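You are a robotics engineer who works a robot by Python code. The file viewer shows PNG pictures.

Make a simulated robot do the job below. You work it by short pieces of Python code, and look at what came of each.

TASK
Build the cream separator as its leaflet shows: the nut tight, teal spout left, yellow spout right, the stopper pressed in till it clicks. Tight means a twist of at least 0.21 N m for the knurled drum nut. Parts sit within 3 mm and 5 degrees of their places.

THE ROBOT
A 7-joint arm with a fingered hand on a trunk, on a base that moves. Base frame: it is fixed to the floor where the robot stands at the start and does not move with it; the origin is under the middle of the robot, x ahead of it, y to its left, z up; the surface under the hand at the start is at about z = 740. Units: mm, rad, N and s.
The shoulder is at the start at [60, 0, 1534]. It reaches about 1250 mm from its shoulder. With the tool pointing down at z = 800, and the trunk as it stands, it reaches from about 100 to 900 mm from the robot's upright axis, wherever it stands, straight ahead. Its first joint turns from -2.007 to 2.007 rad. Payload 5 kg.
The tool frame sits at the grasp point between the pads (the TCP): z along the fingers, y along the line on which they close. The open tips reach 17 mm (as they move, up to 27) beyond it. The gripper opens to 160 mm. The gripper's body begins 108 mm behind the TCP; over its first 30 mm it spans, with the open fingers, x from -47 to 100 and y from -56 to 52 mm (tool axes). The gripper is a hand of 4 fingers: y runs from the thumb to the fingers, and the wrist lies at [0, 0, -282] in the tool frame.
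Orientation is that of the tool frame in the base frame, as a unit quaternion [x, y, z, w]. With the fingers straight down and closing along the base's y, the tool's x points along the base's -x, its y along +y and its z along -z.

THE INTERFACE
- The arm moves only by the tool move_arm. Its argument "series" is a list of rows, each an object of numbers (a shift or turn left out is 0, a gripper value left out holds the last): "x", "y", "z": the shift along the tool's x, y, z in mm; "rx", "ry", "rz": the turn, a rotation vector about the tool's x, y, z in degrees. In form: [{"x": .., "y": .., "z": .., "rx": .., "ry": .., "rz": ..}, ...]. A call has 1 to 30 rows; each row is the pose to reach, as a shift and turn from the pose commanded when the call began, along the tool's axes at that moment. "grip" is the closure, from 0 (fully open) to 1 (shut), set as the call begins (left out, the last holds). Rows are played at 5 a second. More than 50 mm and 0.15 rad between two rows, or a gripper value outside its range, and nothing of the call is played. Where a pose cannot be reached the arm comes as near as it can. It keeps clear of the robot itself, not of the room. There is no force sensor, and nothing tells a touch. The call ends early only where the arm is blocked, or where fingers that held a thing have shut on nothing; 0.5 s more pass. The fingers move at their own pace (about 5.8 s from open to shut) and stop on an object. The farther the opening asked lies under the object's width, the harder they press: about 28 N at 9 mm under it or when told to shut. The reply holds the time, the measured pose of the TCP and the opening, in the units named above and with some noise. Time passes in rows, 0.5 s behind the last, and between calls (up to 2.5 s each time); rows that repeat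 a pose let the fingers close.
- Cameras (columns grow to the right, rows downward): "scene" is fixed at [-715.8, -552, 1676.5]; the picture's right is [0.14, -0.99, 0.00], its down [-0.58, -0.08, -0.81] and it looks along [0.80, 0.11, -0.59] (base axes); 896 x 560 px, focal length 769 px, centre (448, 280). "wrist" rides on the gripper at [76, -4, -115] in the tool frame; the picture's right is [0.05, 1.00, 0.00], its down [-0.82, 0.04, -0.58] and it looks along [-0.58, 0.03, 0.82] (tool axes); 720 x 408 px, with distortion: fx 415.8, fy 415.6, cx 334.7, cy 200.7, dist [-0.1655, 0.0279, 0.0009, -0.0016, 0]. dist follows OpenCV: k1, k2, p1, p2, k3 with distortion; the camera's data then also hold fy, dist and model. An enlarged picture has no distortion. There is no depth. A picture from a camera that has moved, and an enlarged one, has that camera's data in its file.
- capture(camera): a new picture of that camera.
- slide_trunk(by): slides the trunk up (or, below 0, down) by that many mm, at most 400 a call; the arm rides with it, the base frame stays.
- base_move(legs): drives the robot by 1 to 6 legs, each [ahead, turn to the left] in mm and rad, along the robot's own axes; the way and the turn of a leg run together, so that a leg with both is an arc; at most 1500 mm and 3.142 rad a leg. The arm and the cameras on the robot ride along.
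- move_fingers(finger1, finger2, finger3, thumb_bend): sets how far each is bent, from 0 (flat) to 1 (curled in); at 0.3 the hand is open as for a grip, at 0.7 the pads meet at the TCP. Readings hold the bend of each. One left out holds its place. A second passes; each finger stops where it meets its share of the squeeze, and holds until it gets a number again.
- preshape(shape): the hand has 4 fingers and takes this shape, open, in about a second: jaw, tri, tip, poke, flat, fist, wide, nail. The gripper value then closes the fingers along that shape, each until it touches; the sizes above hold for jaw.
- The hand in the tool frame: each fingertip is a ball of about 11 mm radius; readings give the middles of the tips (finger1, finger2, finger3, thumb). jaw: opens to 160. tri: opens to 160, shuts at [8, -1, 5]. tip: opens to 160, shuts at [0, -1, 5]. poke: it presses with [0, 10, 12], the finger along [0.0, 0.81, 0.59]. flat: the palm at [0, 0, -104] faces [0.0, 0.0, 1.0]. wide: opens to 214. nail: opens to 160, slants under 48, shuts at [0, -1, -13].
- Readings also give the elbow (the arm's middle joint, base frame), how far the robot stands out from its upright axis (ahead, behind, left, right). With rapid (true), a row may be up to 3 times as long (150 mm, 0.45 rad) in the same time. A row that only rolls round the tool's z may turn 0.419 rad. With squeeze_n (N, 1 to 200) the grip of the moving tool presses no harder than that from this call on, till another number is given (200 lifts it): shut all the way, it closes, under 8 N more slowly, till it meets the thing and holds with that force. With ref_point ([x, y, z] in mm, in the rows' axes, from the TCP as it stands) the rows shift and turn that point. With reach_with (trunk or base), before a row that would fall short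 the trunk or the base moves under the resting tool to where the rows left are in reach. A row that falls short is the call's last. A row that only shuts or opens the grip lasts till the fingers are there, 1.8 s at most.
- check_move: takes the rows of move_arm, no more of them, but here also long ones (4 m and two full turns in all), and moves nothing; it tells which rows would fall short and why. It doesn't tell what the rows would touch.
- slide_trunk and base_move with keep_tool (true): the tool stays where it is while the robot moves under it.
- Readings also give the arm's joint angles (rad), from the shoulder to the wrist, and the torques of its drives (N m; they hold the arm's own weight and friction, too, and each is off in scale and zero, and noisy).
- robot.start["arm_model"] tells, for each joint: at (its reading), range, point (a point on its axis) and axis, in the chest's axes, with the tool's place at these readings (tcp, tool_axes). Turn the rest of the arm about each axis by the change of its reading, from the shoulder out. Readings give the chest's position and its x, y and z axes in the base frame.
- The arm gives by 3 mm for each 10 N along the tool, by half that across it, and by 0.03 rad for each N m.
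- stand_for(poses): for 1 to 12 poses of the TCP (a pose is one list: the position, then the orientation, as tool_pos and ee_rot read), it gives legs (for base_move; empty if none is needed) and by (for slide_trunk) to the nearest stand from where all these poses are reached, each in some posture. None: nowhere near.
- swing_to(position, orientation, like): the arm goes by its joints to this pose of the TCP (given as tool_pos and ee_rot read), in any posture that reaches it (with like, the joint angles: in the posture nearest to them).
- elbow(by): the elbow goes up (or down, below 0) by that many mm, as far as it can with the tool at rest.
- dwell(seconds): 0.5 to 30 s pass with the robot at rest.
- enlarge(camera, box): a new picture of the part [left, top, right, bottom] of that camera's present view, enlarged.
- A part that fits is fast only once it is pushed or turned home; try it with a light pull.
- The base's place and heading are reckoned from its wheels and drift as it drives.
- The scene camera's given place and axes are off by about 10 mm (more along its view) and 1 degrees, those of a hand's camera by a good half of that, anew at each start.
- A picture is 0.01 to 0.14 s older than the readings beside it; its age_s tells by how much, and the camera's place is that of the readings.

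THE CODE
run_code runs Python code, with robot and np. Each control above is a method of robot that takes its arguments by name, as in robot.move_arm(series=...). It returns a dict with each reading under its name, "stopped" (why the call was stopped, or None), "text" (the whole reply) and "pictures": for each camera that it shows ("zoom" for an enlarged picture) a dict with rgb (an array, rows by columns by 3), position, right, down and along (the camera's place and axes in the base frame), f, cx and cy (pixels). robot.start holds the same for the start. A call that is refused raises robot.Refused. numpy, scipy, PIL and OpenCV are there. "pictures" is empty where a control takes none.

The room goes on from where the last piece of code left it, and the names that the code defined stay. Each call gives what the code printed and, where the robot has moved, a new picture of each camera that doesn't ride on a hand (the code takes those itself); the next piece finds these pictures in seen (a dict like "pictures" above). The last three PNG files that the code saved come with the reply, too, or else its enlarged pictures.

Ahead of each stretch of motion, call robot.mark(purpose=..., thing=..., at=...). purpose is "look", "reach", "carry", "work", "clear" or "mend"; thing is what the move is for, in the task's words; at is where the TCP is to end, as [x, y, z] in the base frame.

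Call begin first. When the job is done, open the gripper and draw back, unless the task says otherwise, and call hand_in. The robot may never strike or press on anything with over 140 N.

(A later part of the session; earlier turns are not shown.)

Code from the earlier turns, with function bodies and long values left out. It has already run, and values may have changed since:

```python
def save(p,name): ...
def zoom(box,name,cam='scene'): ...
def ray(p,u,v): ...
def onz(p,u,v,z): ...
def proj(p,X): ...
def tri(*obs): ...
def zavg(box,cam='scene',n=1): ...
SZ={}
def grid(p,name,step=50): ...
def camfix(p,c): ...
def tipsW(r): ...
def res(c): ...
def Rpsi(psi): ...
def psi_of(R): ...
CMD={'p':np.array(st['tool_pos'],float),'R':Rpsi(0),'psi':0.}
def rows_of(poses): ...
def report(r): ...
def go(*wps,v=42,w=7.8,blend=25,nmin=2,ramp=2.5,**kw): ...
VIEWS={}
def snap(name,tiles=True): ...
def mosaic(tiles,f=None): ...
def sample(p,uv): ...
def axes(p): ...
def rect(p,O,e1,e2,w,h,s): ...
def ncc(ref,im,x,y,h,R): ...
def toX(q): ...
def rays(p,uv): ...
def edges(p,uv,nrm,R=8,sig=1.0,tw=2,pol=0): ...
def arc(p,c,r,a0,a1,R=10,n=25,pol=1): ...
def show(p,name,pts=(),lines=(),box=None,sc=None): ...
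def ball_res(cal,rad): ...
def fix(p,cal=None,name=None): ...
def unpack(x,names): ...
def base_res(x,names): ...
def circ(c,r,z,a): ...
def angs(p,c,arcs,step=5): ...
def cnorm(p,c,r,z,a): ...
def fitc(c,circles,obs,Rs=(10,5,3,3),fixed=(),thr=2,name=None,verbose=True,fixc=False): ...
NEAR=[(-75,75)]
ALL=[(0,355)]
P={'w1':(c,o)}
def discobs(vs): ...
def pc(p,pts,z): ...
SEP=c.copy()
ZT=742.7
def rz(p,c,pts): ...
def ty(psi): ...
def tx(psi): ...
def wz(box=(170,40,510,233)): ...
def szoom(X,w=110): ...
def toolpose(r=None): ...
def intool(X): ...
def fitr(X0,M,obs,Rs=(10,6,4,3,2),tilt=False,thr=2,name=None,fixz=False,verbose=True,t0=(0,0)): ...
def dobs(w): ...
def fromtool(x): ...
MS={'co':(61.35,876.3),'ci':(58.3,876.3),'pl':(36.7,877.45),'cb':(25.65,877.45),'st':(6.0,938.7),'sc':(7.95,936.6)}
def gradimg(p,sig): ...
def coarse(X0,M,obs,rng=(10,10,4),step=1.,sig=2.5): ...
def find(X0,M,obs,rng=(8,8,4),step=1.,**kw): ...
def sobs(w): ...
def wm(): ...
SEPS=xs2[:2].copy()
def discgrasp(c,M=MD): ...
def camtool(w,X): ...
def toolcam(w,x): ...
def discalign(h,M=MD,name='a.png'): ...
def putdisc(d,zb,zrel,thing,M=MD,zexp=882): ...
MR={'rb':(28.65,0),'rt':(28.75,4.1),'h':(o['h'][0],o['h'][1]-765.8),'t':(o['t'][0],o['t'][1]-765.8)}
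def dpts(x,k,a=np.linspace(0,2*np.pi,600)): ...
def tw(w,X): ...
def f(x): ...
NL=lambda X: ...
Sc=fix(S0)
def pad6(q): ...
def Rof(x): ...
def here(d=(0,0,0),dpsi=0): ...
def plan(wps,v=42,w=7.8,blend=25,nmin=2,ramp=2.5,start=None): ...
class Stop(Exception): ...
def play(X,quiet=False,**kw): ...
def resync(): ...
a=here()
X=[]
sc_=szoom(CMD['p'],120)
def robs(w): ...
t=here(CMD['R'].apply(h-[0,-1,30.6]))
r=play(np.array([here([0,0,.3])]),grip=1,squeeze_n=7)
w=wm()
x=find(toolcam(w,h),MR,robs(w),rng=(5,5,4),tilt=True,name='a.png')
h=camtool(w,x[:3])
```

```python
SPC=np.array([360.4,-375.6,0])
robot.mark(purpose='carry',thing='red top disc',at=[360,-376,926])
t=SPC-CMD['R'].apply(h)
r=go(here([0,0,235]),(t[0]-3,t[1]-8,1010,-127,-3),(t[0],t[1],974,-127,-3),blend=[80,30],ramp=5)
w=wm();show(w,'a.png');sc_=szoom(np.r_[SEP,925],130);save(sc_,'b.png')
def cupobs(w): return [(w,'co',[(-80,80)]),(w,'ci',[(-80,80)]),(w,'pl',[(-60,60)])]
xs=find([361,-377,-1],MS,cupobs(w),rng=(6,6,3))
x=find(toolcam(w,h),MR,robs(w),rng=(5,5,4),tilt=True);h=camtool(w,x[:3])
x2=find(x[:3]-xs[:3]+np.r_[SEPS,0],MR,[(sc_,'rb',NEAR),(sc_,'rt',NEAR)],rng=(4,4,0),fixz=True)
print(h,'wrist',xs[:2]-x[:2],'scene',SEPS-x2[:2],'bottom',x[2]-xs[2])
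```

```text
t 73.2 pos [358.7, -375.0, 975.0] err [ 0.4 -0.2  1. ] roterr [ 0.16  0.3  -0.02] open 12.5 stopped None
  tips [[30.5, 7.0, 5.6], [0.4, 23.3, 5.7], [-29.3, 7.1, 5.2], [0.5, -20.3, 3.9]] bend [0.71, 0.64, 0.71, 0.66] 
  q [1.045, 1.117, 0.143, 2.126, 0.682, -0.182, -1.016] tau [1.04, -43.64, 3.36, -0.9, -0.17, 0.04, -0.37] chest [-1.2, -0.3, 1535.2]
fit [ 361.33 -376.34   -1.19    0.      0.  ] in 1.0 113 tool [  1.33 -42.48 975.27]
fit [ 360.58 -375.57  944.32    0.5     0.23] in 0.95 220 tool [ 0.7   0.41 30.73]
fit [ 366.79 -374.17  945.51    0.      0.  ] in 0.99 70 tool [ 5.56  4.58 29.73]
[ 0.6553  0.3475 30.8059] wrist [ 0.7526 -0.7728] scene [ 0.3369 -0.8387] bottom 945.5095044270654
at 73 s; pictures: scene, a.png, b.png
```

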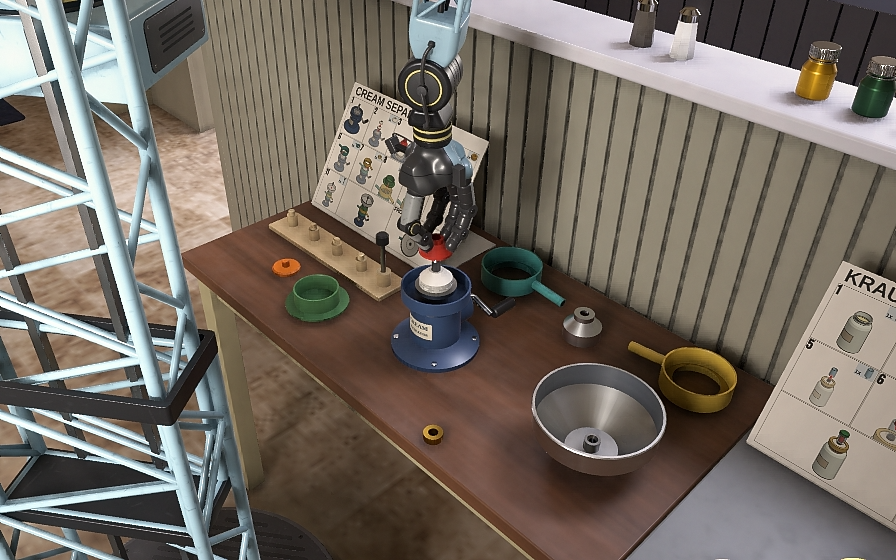

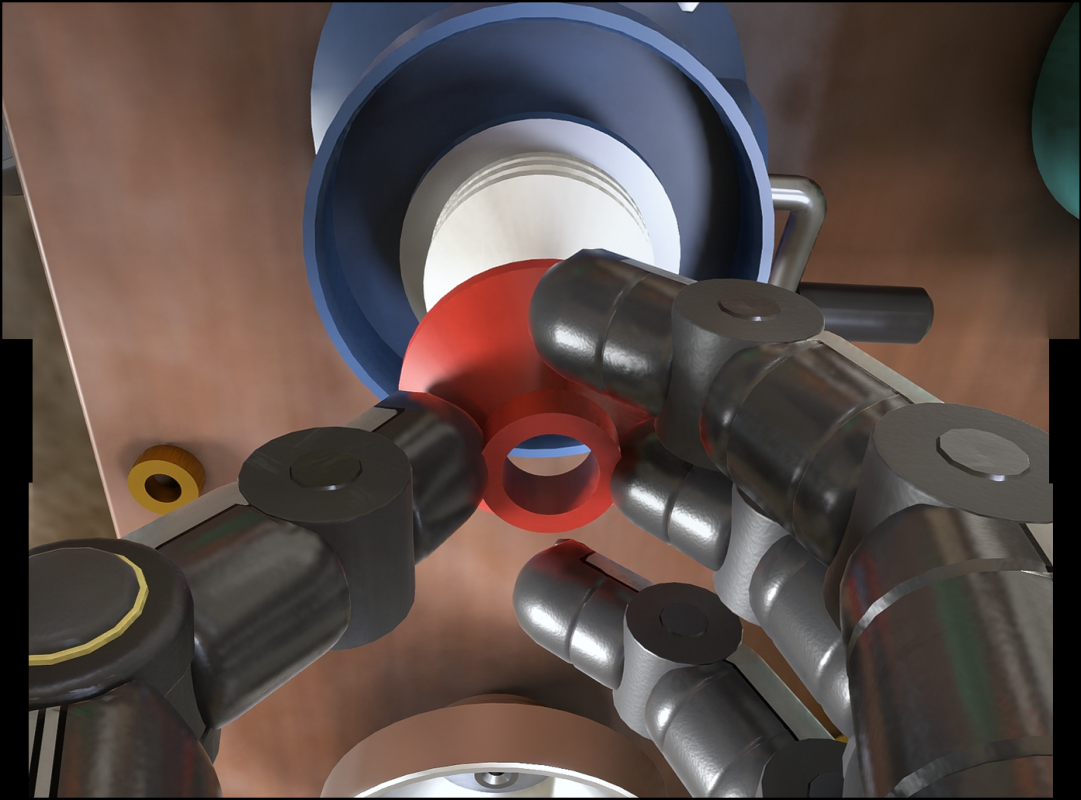

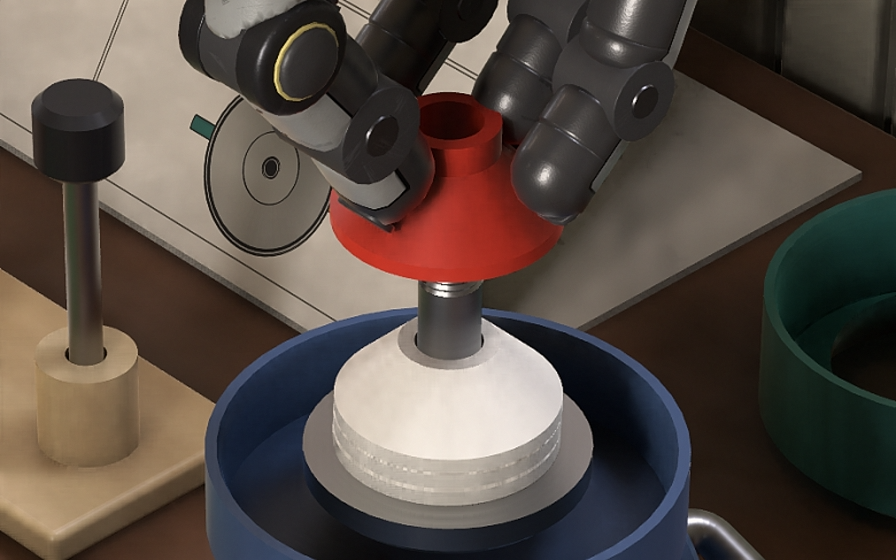

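```python
r=go(here([.6,-.7,-10]),here([.6,-.7,-50.5]),v=10,blend=5)
if abs(r['tool_pos'][2]-CMD['p'][2])<3.5:
    robot.mark(purpose='clear',thing='red top disc',at=[360,-376,980])
    r=play(np.array([here()]),grip=0.74,quiet=True)
sc_=szoom(np.r_[SEP,915],130);save(sc_,'b.png')
print(coarse(np.r_[SEPS,894],MR,[(sc_,'rt',NEAR),(sc_,'rb',NEAR),(sc_,'t',[(-100,100)])],rng=(0,0,8),step=.25))
hp=fix(SZ['hood']);save(hp,'a.png');save(SZ['teal'],'c.png')
```

```text
t 74.9 pos [360.7, -376.1, 924.1] err [ 1.8 -0.6  0.6] roterr [ 0.16  0.3  -0.02] open 12.5 stopped None
  tips [[30.5, 7.0, 5.6], [0.4, 23.3, 5.7], [-29.3, 7.1, 5.2], [0.5, -20.3, 3.9]] bend [0.71, 0.64, 0.71, 0.66] 
  q [1.065, 1.227, 0.159, 2.053, 0.642, -0.222, -1.002] tau [2.22, -44.26, 4.29, 0.73, -0.14, 0.09, -0.35] chest [-1.2, -0.3, 1535.1]
[ 367.1275 -375.0085  894.5   ]
at 77 s; pictures: scene, b.png, a.png, c.png
```

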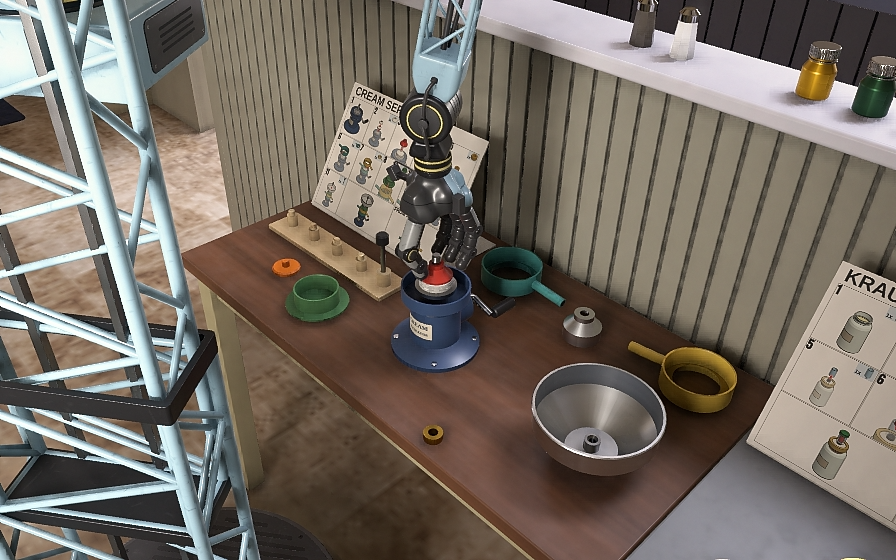

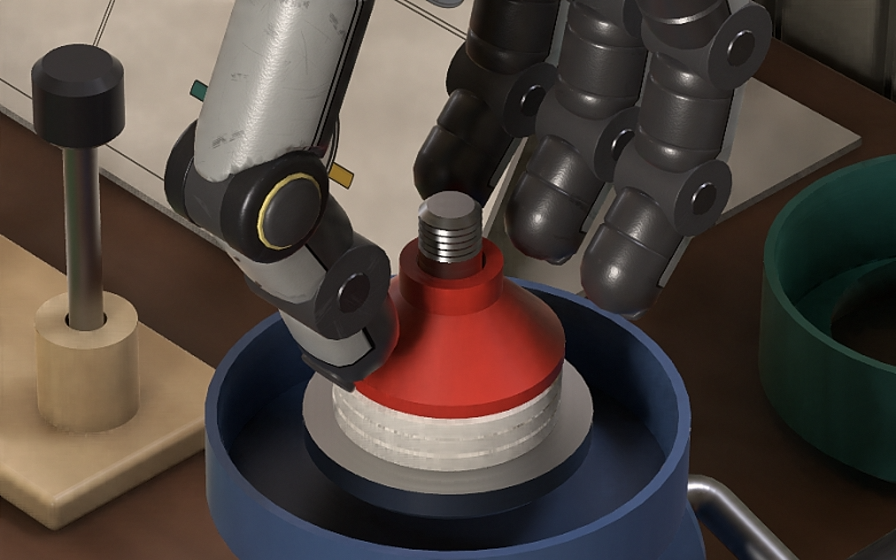

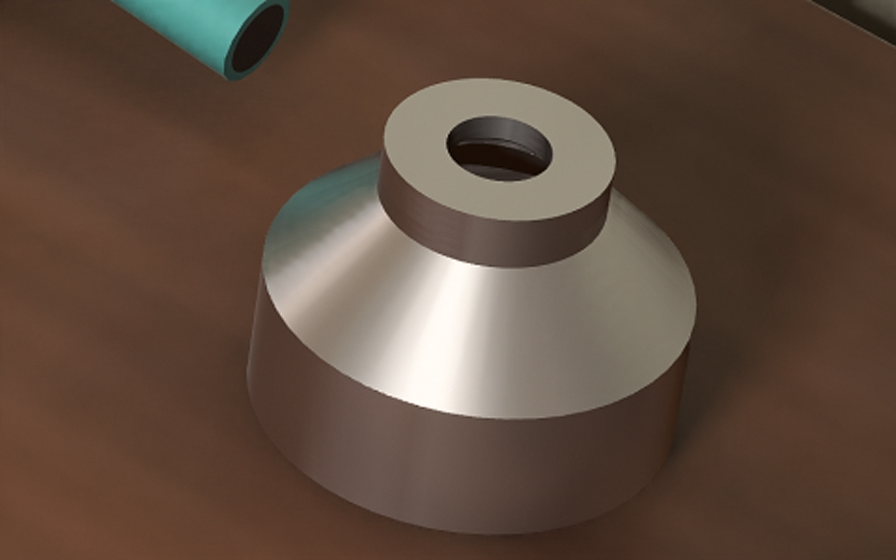

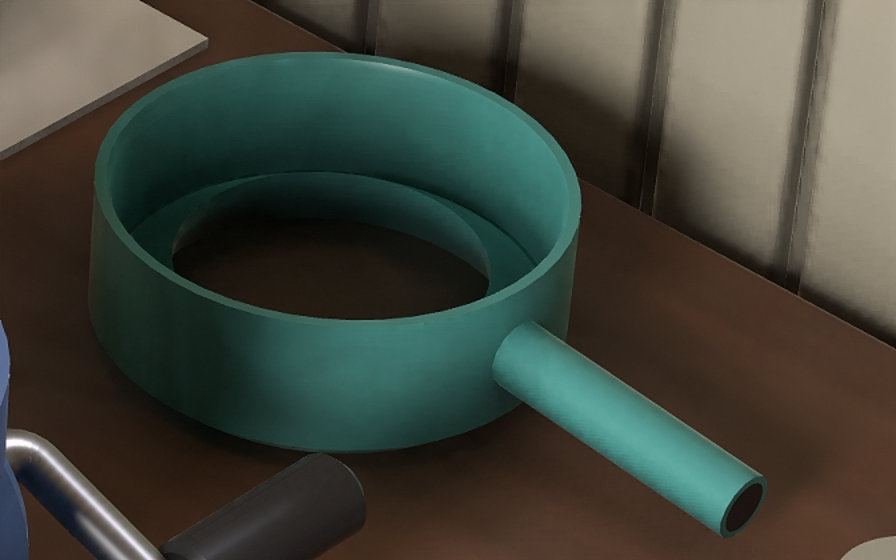

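```python
c,r_=pc(hp,[(247,372),(330,485),(500,535),(640,490),(678,430)],ZT);print(c,r_,NL(np.r_[c,0]))
o={'b':[r_,ZT],'s':rz(hp,c,[(263,255),(520,418),(696,305),(350,372)]),'t':rz(hp,c,[(384,138),(515,220),(615,160),(485,78)]),'h':rz(hp,c,[(446,143),(505,181),(553,154),(494,116)]),'cb':rz(hp,c,[(378,188),(510,268),(609,210)])}
c,o=fitc(c,o,[(hp,'b',NEAR),(hp,'s',[(-110,110)]),(hp,'t',ALL),(hp,'h',ALL),(hp,'cb',NEAR)],Rs=(5,3,2),fixed=('b.z',),name='a.png');P['hood']=(c,o)
MH={k:(v[0],v[1]-ZT) for k,v in o.items()};print(MH)
tp=fix(SZ['teal'])
print('table back edge',NL(onz(tp,640,210,ZT)),NL(onz(tp,890,346,ZT)),NL(onz(Sc,771,383,ZT)))
def onn(p,u,v,n):
    o,d=ray(p,u,v);N=np.array([.7986,-.6018,0]);return o+d*(n-o@N)/(d@N)
sh=fix(zavg([560,20,800,170]));save(sh,'b.png')
for n in(820,850,880): print([NL(onn(Sc,u,v,n)) for u,v in[(397,0),(896,170),(896,150)]])
print(r['text'])
show(fix(mosaic(VIEWS['m2']['tiles'])),'c.png',sc=.5)
```

```text
[ 439.3868 -641.237 ] 35.81272473530691 (737, -248, 0)
c [ 438.55 -640.75] {'b': [35.53, 742.7], 's': [35.7, 767.54], 't': [18.88, 795.34], 'h': [8.61, 795.36], 'cb': [18.8, 785.42]} med 0.03 in 1.0
{'b': (np.float64(35.53004640136221), np.float64(0.0)), 's': (np.float64(35.70311658401691), np.float64(24.838550284161897)), 't': (np.float64(18.877465777502557), np.float64(52.63860120817367)), 'h': (np.float64(8.607656146159336), np.float64(52.655076948569786)), 'cb': (np.float64(18.796069531929216), np.float64(42.71648632805818))}
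table back edge (869, -61, 743) (869, -144, 743) (879, -556, 743)
[(820, 363, 1209), (820, -627, 1208), (820, -618, 1234)]
[(850, 398, 1196), (850, -620, 1195), (850, -611, 1221)]
[(880, 433, 1183), (880, -614, 1182), (880, -604, 1209)]
t: 76.6
tool_pos: [360.8, -376.0, 924.3]
ee_rot: [0.895, 0.446, 0.01, 0.021]
opening: 42.3
shape: jaw
bend: [0.6, 0.58, 0.6, 0.6]
fingertips: [[29.7, 31.2, 5.3], [-0.2, 34.3, 7.7], [-29.9, 30.7, 6.0], [-0.4, -34.9, 3.0]]
joint angles: [1.065, 1.225, 0.159, 2.054, 0.642, -0.222, -1.002]
joint torques: [1.15, -43.14, 3.71, 0.34, -0.1, 0.09, -0.34]
elbow: [298.5, -420.7, 1663.6]
joints allow a turn about the tool's z of: [3.665, -4.712]
trunk travel left (down, up): [-889.0, 101.0]
robot x, y, heading: [-3.2, 0.2, -0.002]
stands out: [446.0, 310.0, 350.0, 508.0]
chest position: [-1.2, -0.3, 1535.1]
chest axes: [[1.0, 0.0, -0.0001], [0.0, 1.0, 0.0002], [0.0001, -0.0002, 1.0]]
at 77 s; pictures: a.png, b.png, c.png
```

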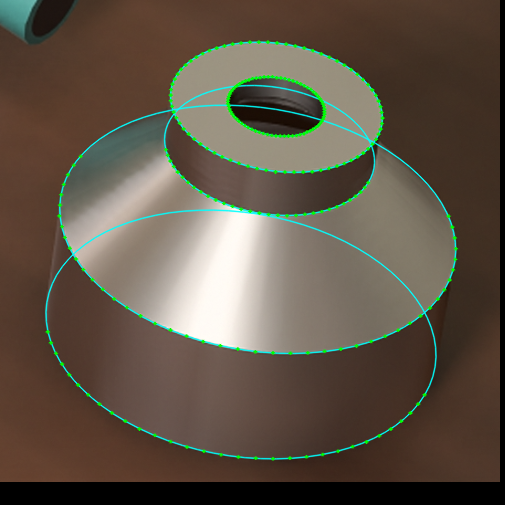

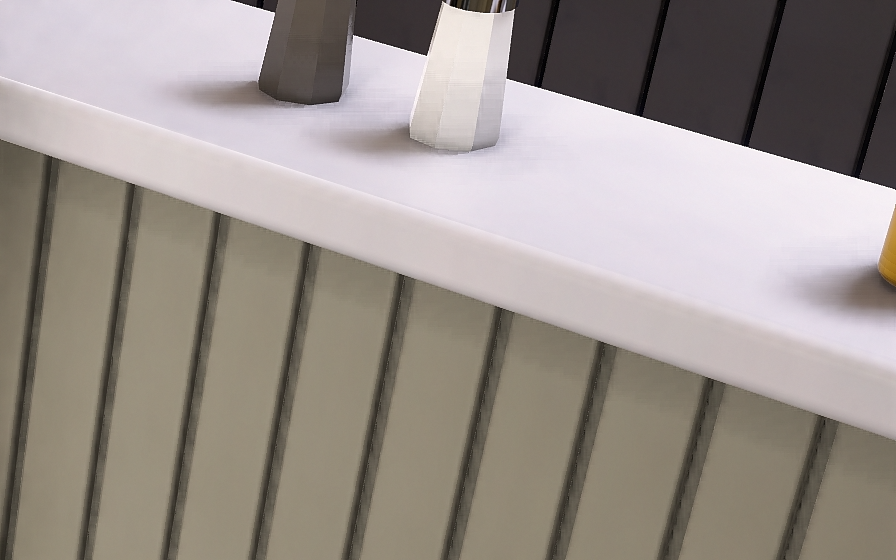

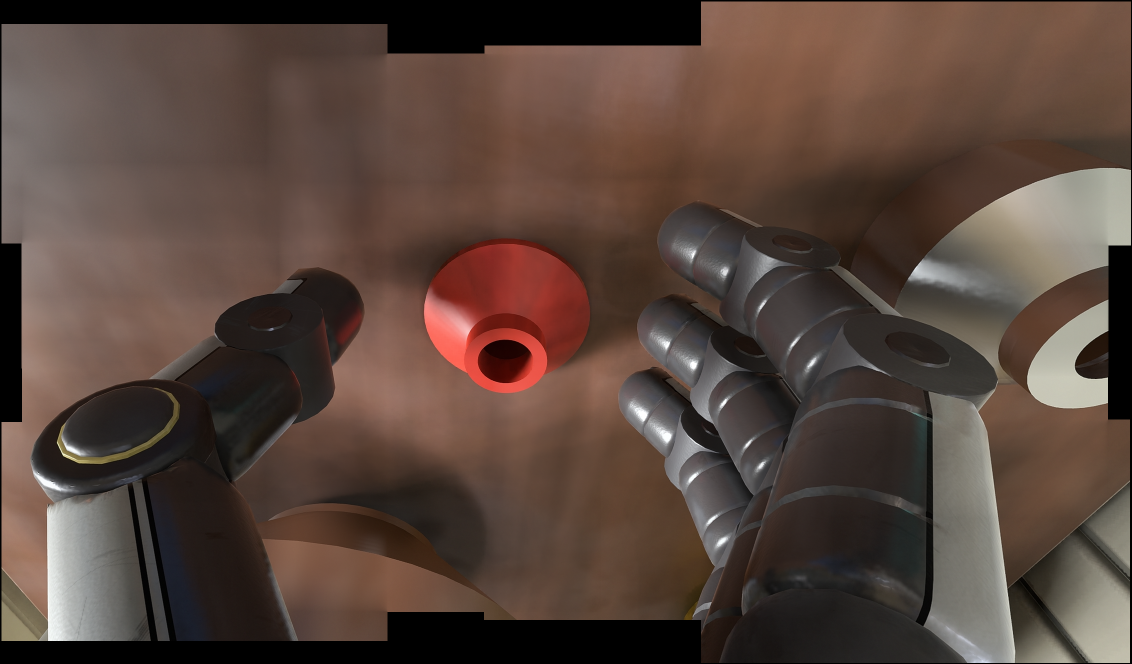

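```python
g=np.r_[P['hood'][0]+[-6.5,-1],761.5]
robot.mark(purpose='reach',thing='drum hood',at=g.tolist())
r=go(here([0,0,55]),(g[0]-25,g[1]+90,965,-127),(g[0],g[1],880,-127),(*g,-127),blend=[20,70,45],ramp=3.5,v=38,grip=.40)
def hobs(w): return [(w,'b',NEAR),(w,'s',[(-90,90)]),(w,'t',ALL),(w,'h',ALL)]
w=wm();x=find(toolcam(w,[0,0,23]),MH,hobs(w),rng=(8,8,5),name='a.png');h=camtool(w,x[:3]);print(h);show(w,'b.png');snap('h1')
```

```text
t 80.1 pos [433.2, -642.0, 761.4] err [ 1.2 -0.3 -0.1] roterr [0.05 0.15 0.13] open 95.9 stopped None
  tips [[30.6, 58.4, 6.8], [-0.4, 57.5, 6.7], [-30.3, 58.4, 7.0], [0.6, -60.6, 4.5]] bend [0.46, 0.46, 0.46, 0.47] 
  q [0.883, 1.714, -0.304, 0.967, 0.611, 0.539, -0.737] tau [1.35, -54.0, -3.46, -8.49, 0.0, 0.03, -0.26] chest [0.3, 0.5, 1533.2]
fit [ 431.91 -647.06  739.25    0.      0.  ] in 0.96 264 tool [-4.8   2.06 22.15]
[-2.9612  0.8775 21.8388]
at 80 s; pictures: scene, a.png, b.png
```

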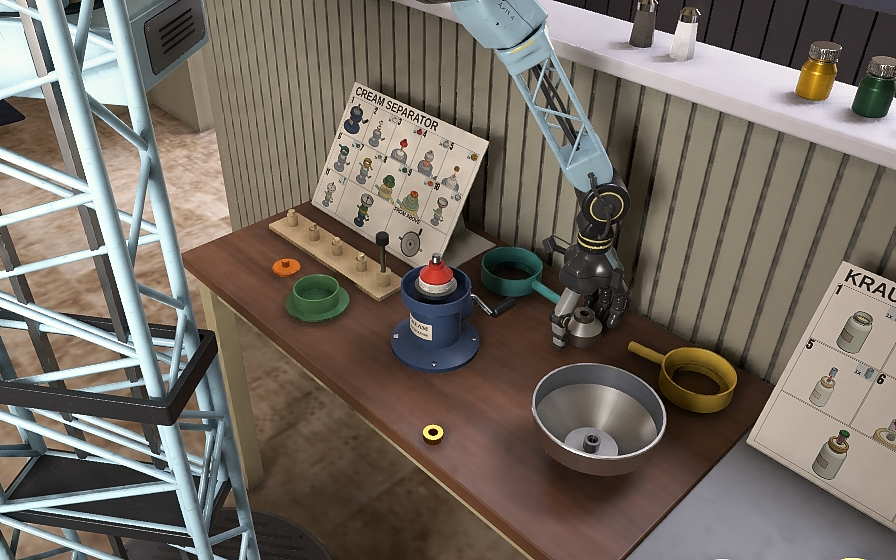

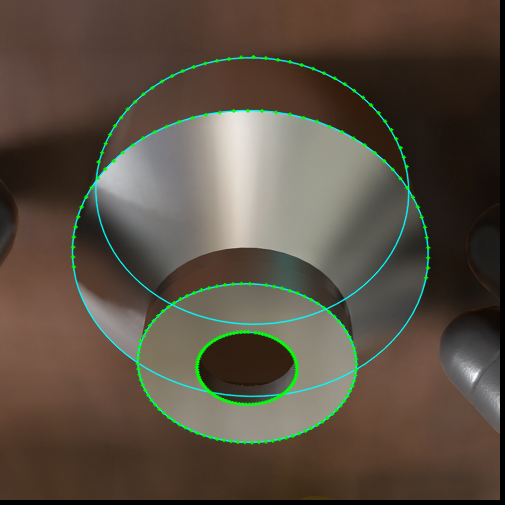

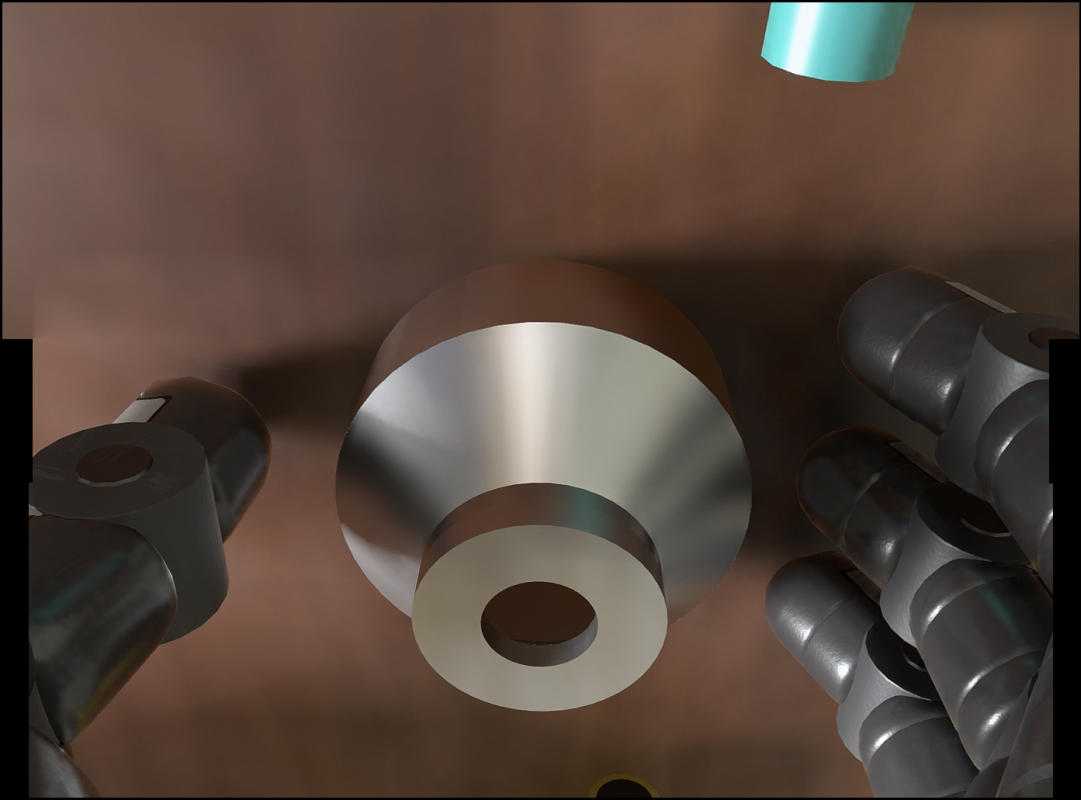

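```python
t=here(CMD['R'].apply(h-[0,-.7,22.8]))
r=play(np.array([t]*8),grip=1,squeeze_n=14)
w=wm();x=find(toolcam(w,[0,-.5,22.8]),MH,hobs(w),rng=(5,5,3),tilt=True,name='a.png');h=camtool(w,x[:3]);print(h);show(w,'b.png')
```

```text
t 82.2 pos [433.9, -645.6, 763.8] err [ 2.4 -0.5  1.3] roterr [0.   0.   0.13] open 64.3 stopped None
  tips [[29.8, 35.0, 6.0], [-0.4, 43.7, 7.3], [-30.1, 33.7, 6.1], [-0.2, -49.8, 4.9]] bend [0.58, 0.53, 0.58, 0.51] 
  q [0.887, 1.714, -0.304, 0.963, 0.609, 0.545, -0.737] tau [1.51, -52.89, -3.6, -8.23, -0.16, 0.22, -0.28] chest [0.3, 0.4, 1533.2]
fit [ 431.65 -645.1   739.01    0.03   -0.14] in 0.99 263 tool [-0.95 -2.09 24.79]
[-0.0578 -2.1535 23.7045]
at 82 s; pictures: scene, a.png, b.png
```

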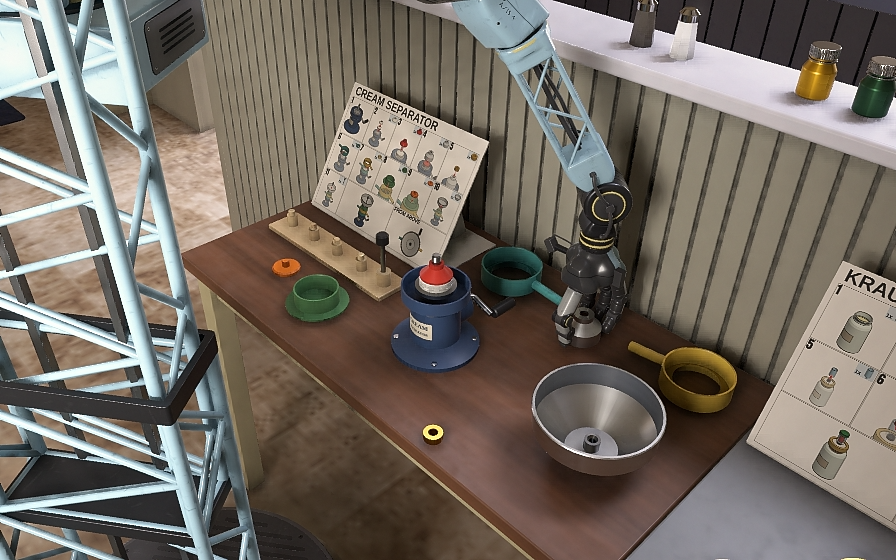

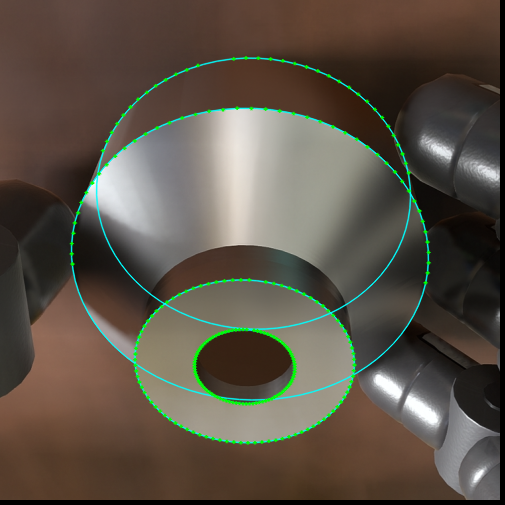

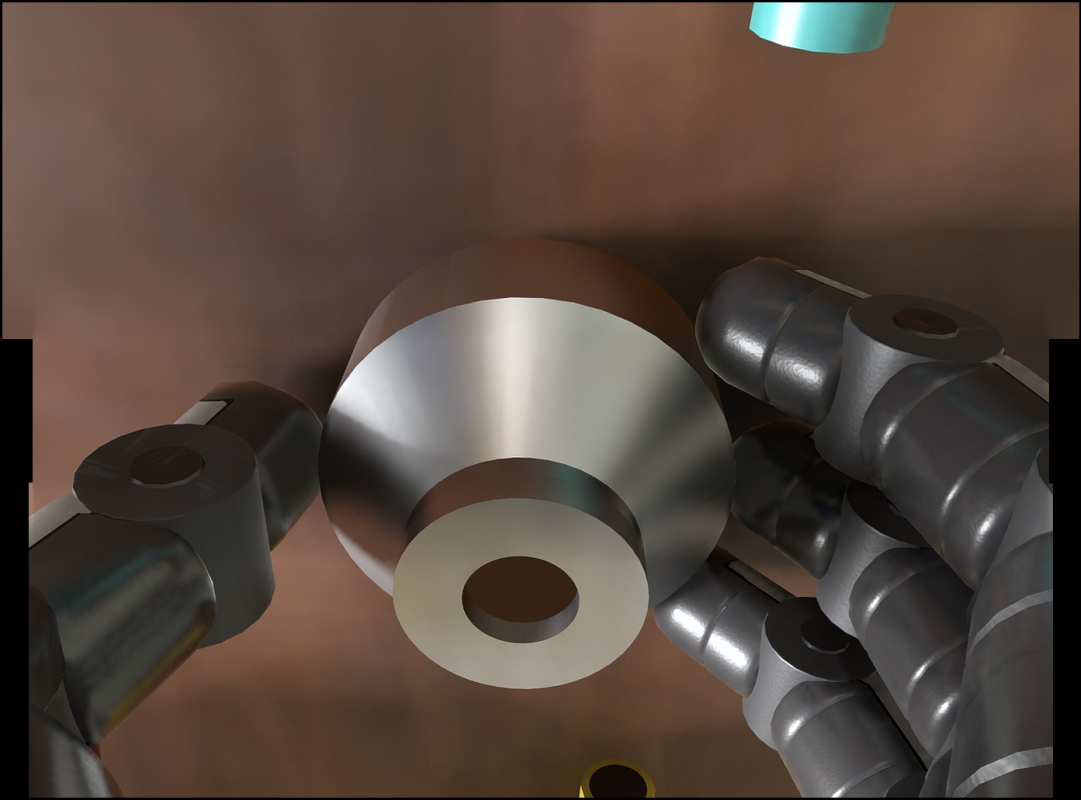

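```python
robot.mark(purpose='carry',thing='drum hood',at=[362,-377,900])
SPC=np.array([360.6,-376.1,0])
r=go(here([0,0,30]),v=14)
w=wm();x=find(toolcam(w,h),MH,hobs(w),rng=(5,5,3),tilt=True);h2=camtool(w,x[:3]);print(h2);show(w,'c.png')
assert abs(x[3:]).max()<3 and np.linalg.norm(h2-h)<3
h=h2;t=SPC-CMD['R'].apply(h)
r=go(here([-25,30,190]),(t[0]+3,t[1]-10,1000,-127),(t[0],t[1],968,-127),blend=[90,30],ramp=4)
def align(h,M,wobs,sobs_,ref=None,tilt=True,zc=925,zw=130):
    w=wm();show(w,'a.png');sc_=szoom(np.r_[SEP,zc],zw);save(sc_,'b.png')
    xs=find([361,-377,-1],*(ref(w) if ref else (MS,cupobs(w))),rng=(6,6,3))
    x=find(toolcam(w,h),M,wobs(w),rng=(5,5,4),tilt=tilt);h=camtool(w,x[:3])
    x2=find(x[:3]-xs[:3]+np.r_[SEPS,0],M,sobs_(sc_),rng=(4,4,0),fixz=True,t0=x[3:])
    print('in hand',h,'wrist',xs[:2]-x[:2],'scene',SEPS-x2[:2],'bottom',x[2]-xs[2]);return h,xs[:2]-x[:2],SEPS-x2[:2],x[2]-xs[2]
h,d1,d2,zb=align(h,MH,hobs,lambda s:[(s,'b',[(-20,40)]),(s,'s',[(-20,40)]),(s,'t',ALL),(s,'h',ALL)],zc=940,zw=150)
```

```text
t 83.3 pos [433.0, -646.1, 793.8] err [ 1.5 -1.   1.3] roterr [0.   0.   0.13] open 57.9 stopped None
  tips [[30.0, 28.1, 6.0], [0.3, 41.7, 6.3], [-29.6, 29.2, 6.1], [0.1, -47.4, 3.4]] bend [0.61, 0.54, 0.61, 0.53] 
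  q [0.873, 1.649, -0.311, 1.044, 0.641, 0.536, -0.773] tau [0.66, -52.86, -4.21, -8.89, -0.05, 0.24, -0.26] chest [0.5, -0.3, 1535.1]
fit [ 430.36 -645.52  770.21    0.86    0.35] in 0.98 261 tool [-1.12 -2.46 23.59]
[ 0.0905 -2.6526 23.7204]
t 86.5 pos [362.6, -378.8, 969.6] err [-0.1 -1.   1.6] roterr [ 0.31  0.15 -0.02] open 57.7 stopped None
  tips [[30.0, 28.1, 6.0], [0.3, 41.7, 6.3], [-29.6, 29.2, 6.1], [0.1, -47.4, 3.4]] bend [0.61, 0.54, 0.61, 0.53] 
  q [0.939, 1.121, 0.044, 2.077, 0.663, -0.065, -0.937] tau [1.38, -44.39, 2.19, -0.48, -0.11, 0.12, -0.34] chest [0.4, 0.0, 1534.9]
fit [ 360.39 -378.04   -0.92    0.      0.  ] in 0.99 113 tool [ -3.32   2.99 970.51]
fit [ 359.   -378.75  945.37    0.92    0.5 ] in 0.96 259 tool [-2.2  -2.77 24.24]
fit [ 366.07 -375.6   946.29    0.92    0.5 ] in 1.0 209 tool [ 4.58  0.97 23.32]
in hand [ 0.0692 -2.674  23.7195] wrist [1.3939 0.7129] scene [1.0575 0.5924] bottom 946.2893344452084
at 87 s; pictures: scene, c.png, a.png, b.png
```

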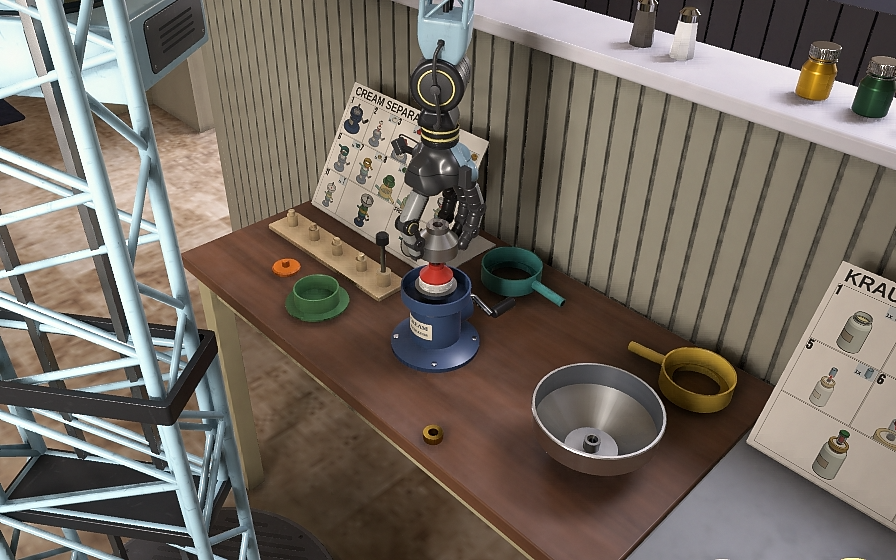

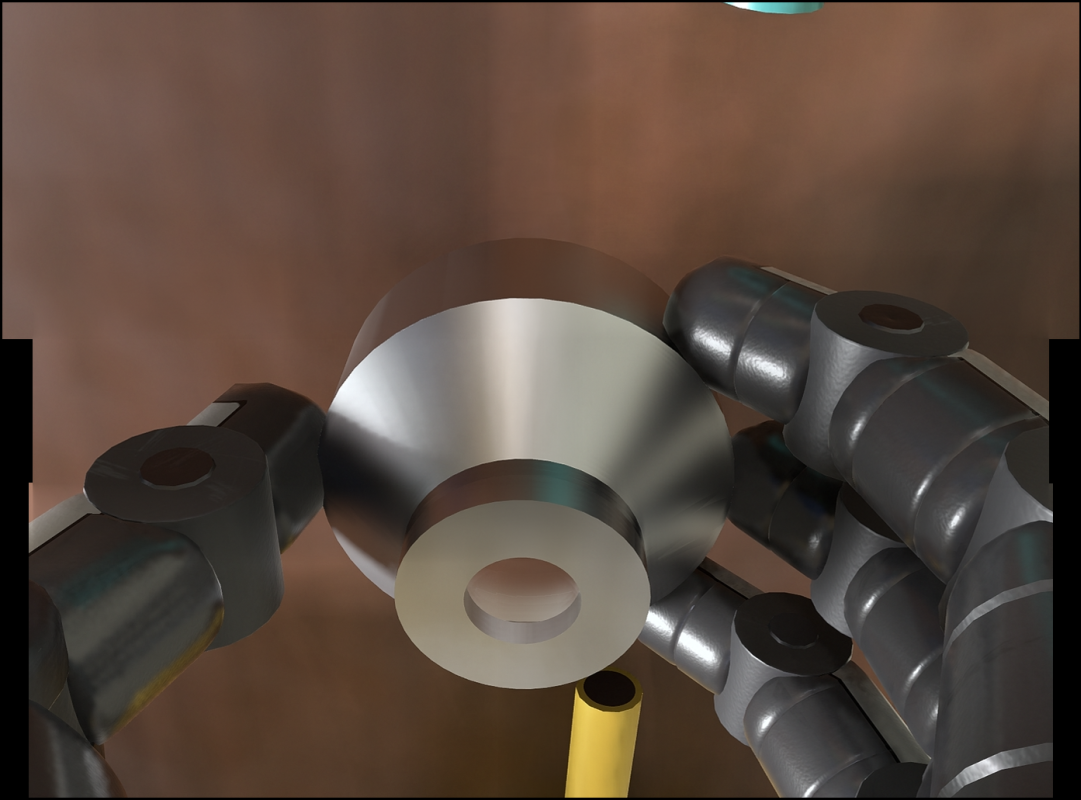

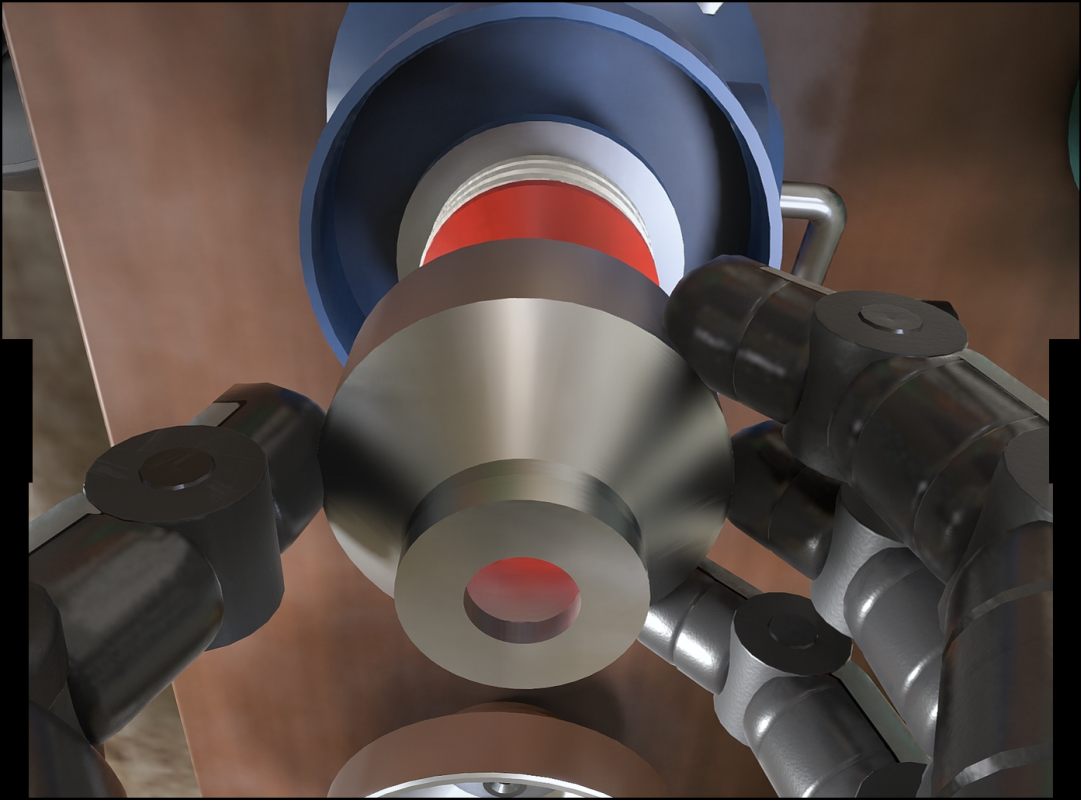

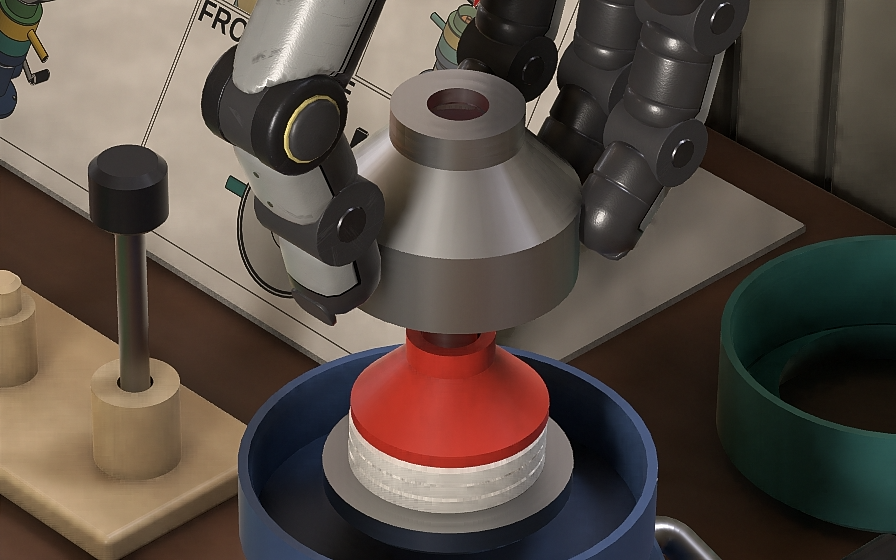

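```python
r=go(here([.9,1.3,-15]),here([.9,1.3,-68.6]),v=13,blend=8,ramp=3.5)
h,d1,d2,zb=align(h,MH,hobs,lambda s:[(s,'b',[(-20,40)]),(s,'s',[(-20,40)]),(s,'t',[(-120,120)])],ref=lambda w:(MS,cupobs(w)[:2]),zc=910)
```

```text
t 88.4 pos [364.2, -377.2, 901.3] err [ 0.6 -0.7  1.9] roterr [ 0.31  0.15 -0.02] open 57.7 stopped None
  tips [[30.0, 28.1, 6.0], [0.3, 41.7, 6.3], [-29.9, 27.4, 5.9], [0.1, -47.4, 3.4]] bend [0.61, 0.54, 0.61, 0.52] 
  q [0.977, 1.265, 0.084, 1.979, 0.691, -0.126, -0.993] tau [0.75, -44.88, 3.09, -0.67, -0.13, 0.17, -0.38] chest [0.5, -0.3, 1534.9]
fit [ 361.04 -376.95   -1.87    0.      0.  ] in 0.97 78 tool [ -4.12   2.18 903.16]
fit [ 361.47 -376.23  876.74    1.04    0.32] in 0.96 226 tool [-0.93 -2.63 24.57]
fit [ 367.77 -374.15  878.61    1.04    0.32] in 0.96 95 tool [ 4.52  1.13 22.7 ]
in hand [ 0.1142 -2.7085 23.7266] wrist [-0.427  -0.7221] scene [-0.6391 -0.8614] bottom 878.6108893112765
at 88 s; pictures: scene, a.png, b.png
```

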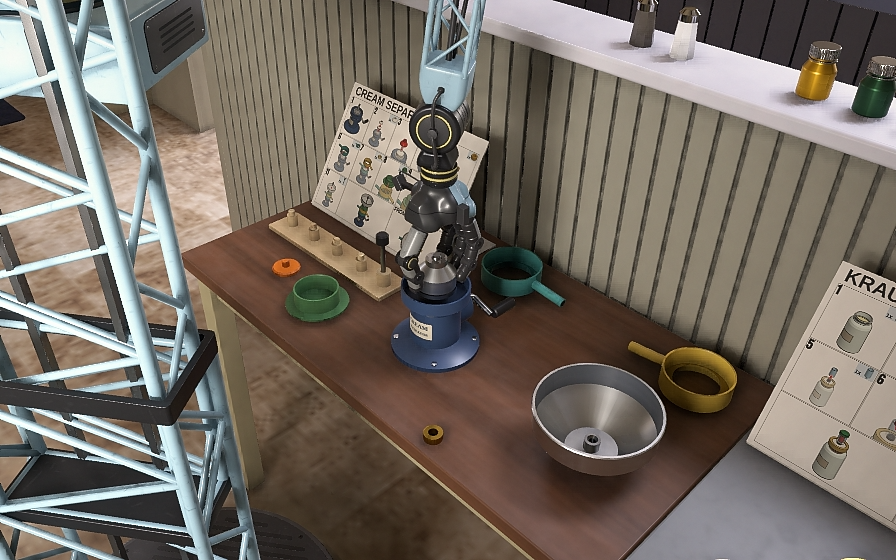

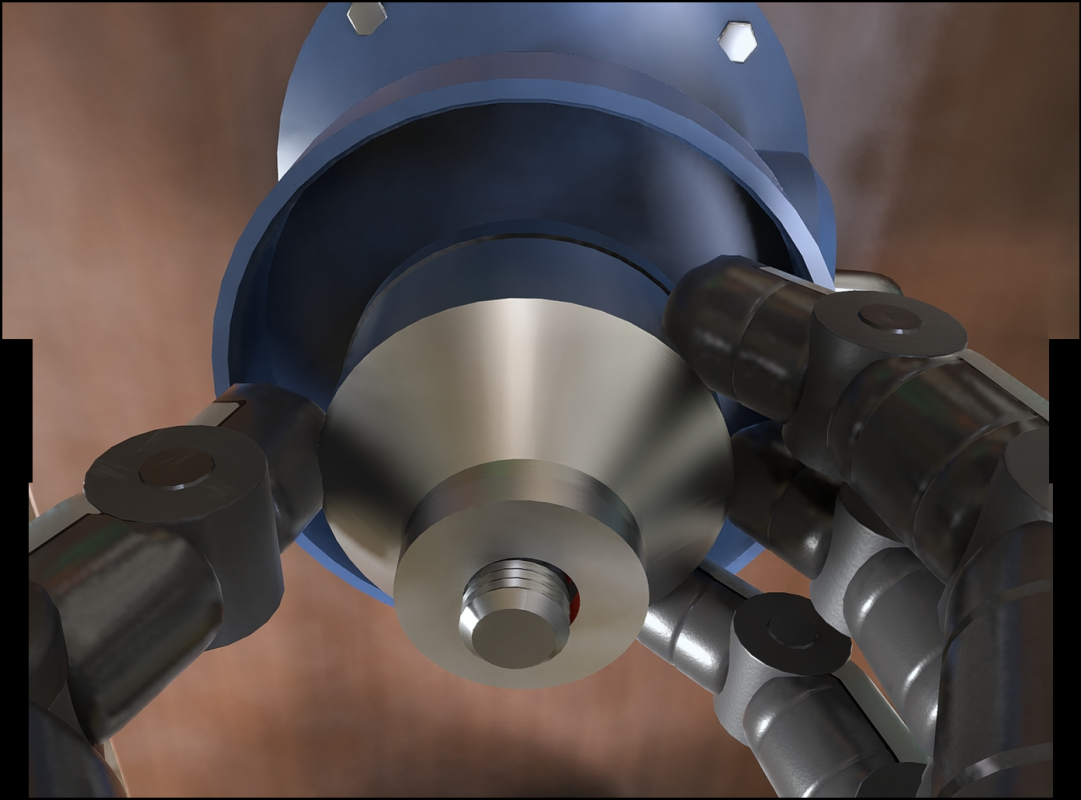

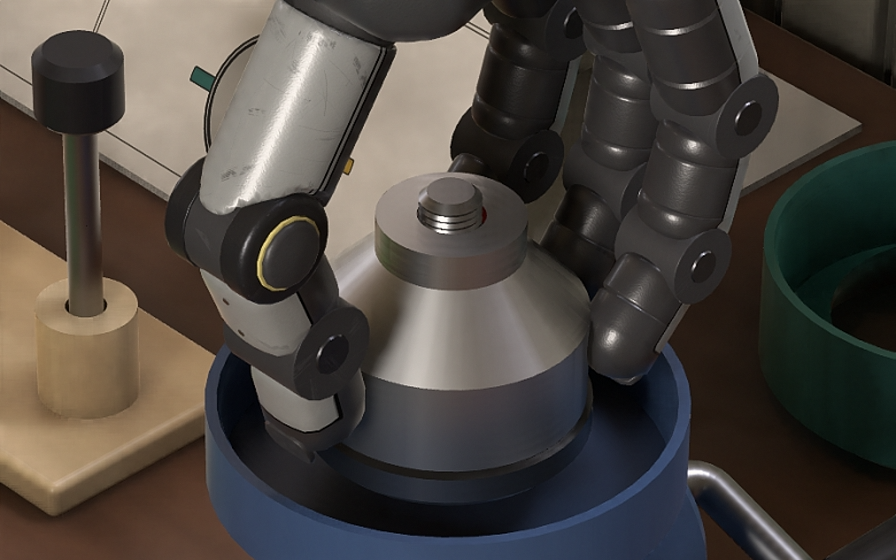

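```python
robot.mark(purpose='clear',thing='drum hood',at=[363,-377,985])
t=here([-.3,-.3,-.9])
r=play(np.vstack([[t]*4,plan([np.r_[t[:2],985,-127]],start=t,v=30)]),grip=.42)
sc_=szoom(np.r_[SEP,910],110);save(sc_,'b.png')
print(coarse(np.r_[SEPS,877],MH,[(sc_,'b',NEAR),(sc_,'s',NEAR),(sc_,'t',ALL)],rng=(0,0,4),step=.25))
npic=fix(SZ['nut'])
c,r_=pc(npic,[(288,365),(340,452),(452,485),(560,455),(612,385)],ZT);print(c,r_)
o={'b':[r_,ZT],'t':rz(npic,c,[(291,275),(451,395),(611,275),(451,157)]),'h':rz(npic,c,[(368,275),(451,337),(534,275),(451,213)])}
c,o=fitc(c,o,[(npic,'b',[(-60,60)]),(npic,'t',ALL),(npic,'h',ALL)],Rs=(5,3,2),fixed=('b.z',),name='a.png',thr=1);P['nut']=(c,o)
MN={k:(v[0],v[1]-ZT) for k,v in o.items()};print(MN)
print(robot.check_move(series=rows_of([(x[:3],Rof(pad6(x))) for x in [(130,-410,950,-70),(130,-410,760,-30),(130,-410,950,-30),(361,-377,980,20),(361,-377,945,20)]+[(361,-377,945,a) for a in range(-20,-560,-40)]]))['text'])
```

```text
t 91.9 pos [364.3, -377.7, 986.6] err [ 1.  -0.9  1.6] roterr [ 0.31  0.15 -0.02] open 94.1 stopped None
  tips [[30.3, 56.3, 6.8], [-0.6, 57.4, 6.9], [-30.7, 56.6, 5.3], [-0.1, -59.7, 3.4]] bend [0.47, 0.46, 0.47, 0.47] 
  q [0.929, 1.084, 0.035, 2.098, 0.696, -0.047, -0.962] tau [0.58, -43.8, 1.03, -0.8, 0.06, 0.18, -0.37] chest [0.6, -0.1, 1534.9]
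[ 367.1275 -375.0085  877.    ]
[ 137.7326 -411.5728] 16.309134144365483
c [ 137.31 -411.41] {'b': [15.86, 742.7], 't': [15.9, 755.53], 'h': [8.2, 755.56]} med 0.03 in 1.0
{'b': (np.float64(15.860587580762115), np.float64(0.0)), 't': (np.float64(15.901325168731482), np.float64(12.830672581861108)), 'h': (np.float64(8.202853846444716), np.float64(12.861696777589259))}
every row is in reach
fingertips at the last pose, as now bent (base frame): [[392.0, -434.0, 939.0], [362.0, -436.0, 939.0], [332.0, -435.0, 940.0], [362.0, -318.0, 943.0]]
at 92 s; pictures: scene, b.png, a.png
```

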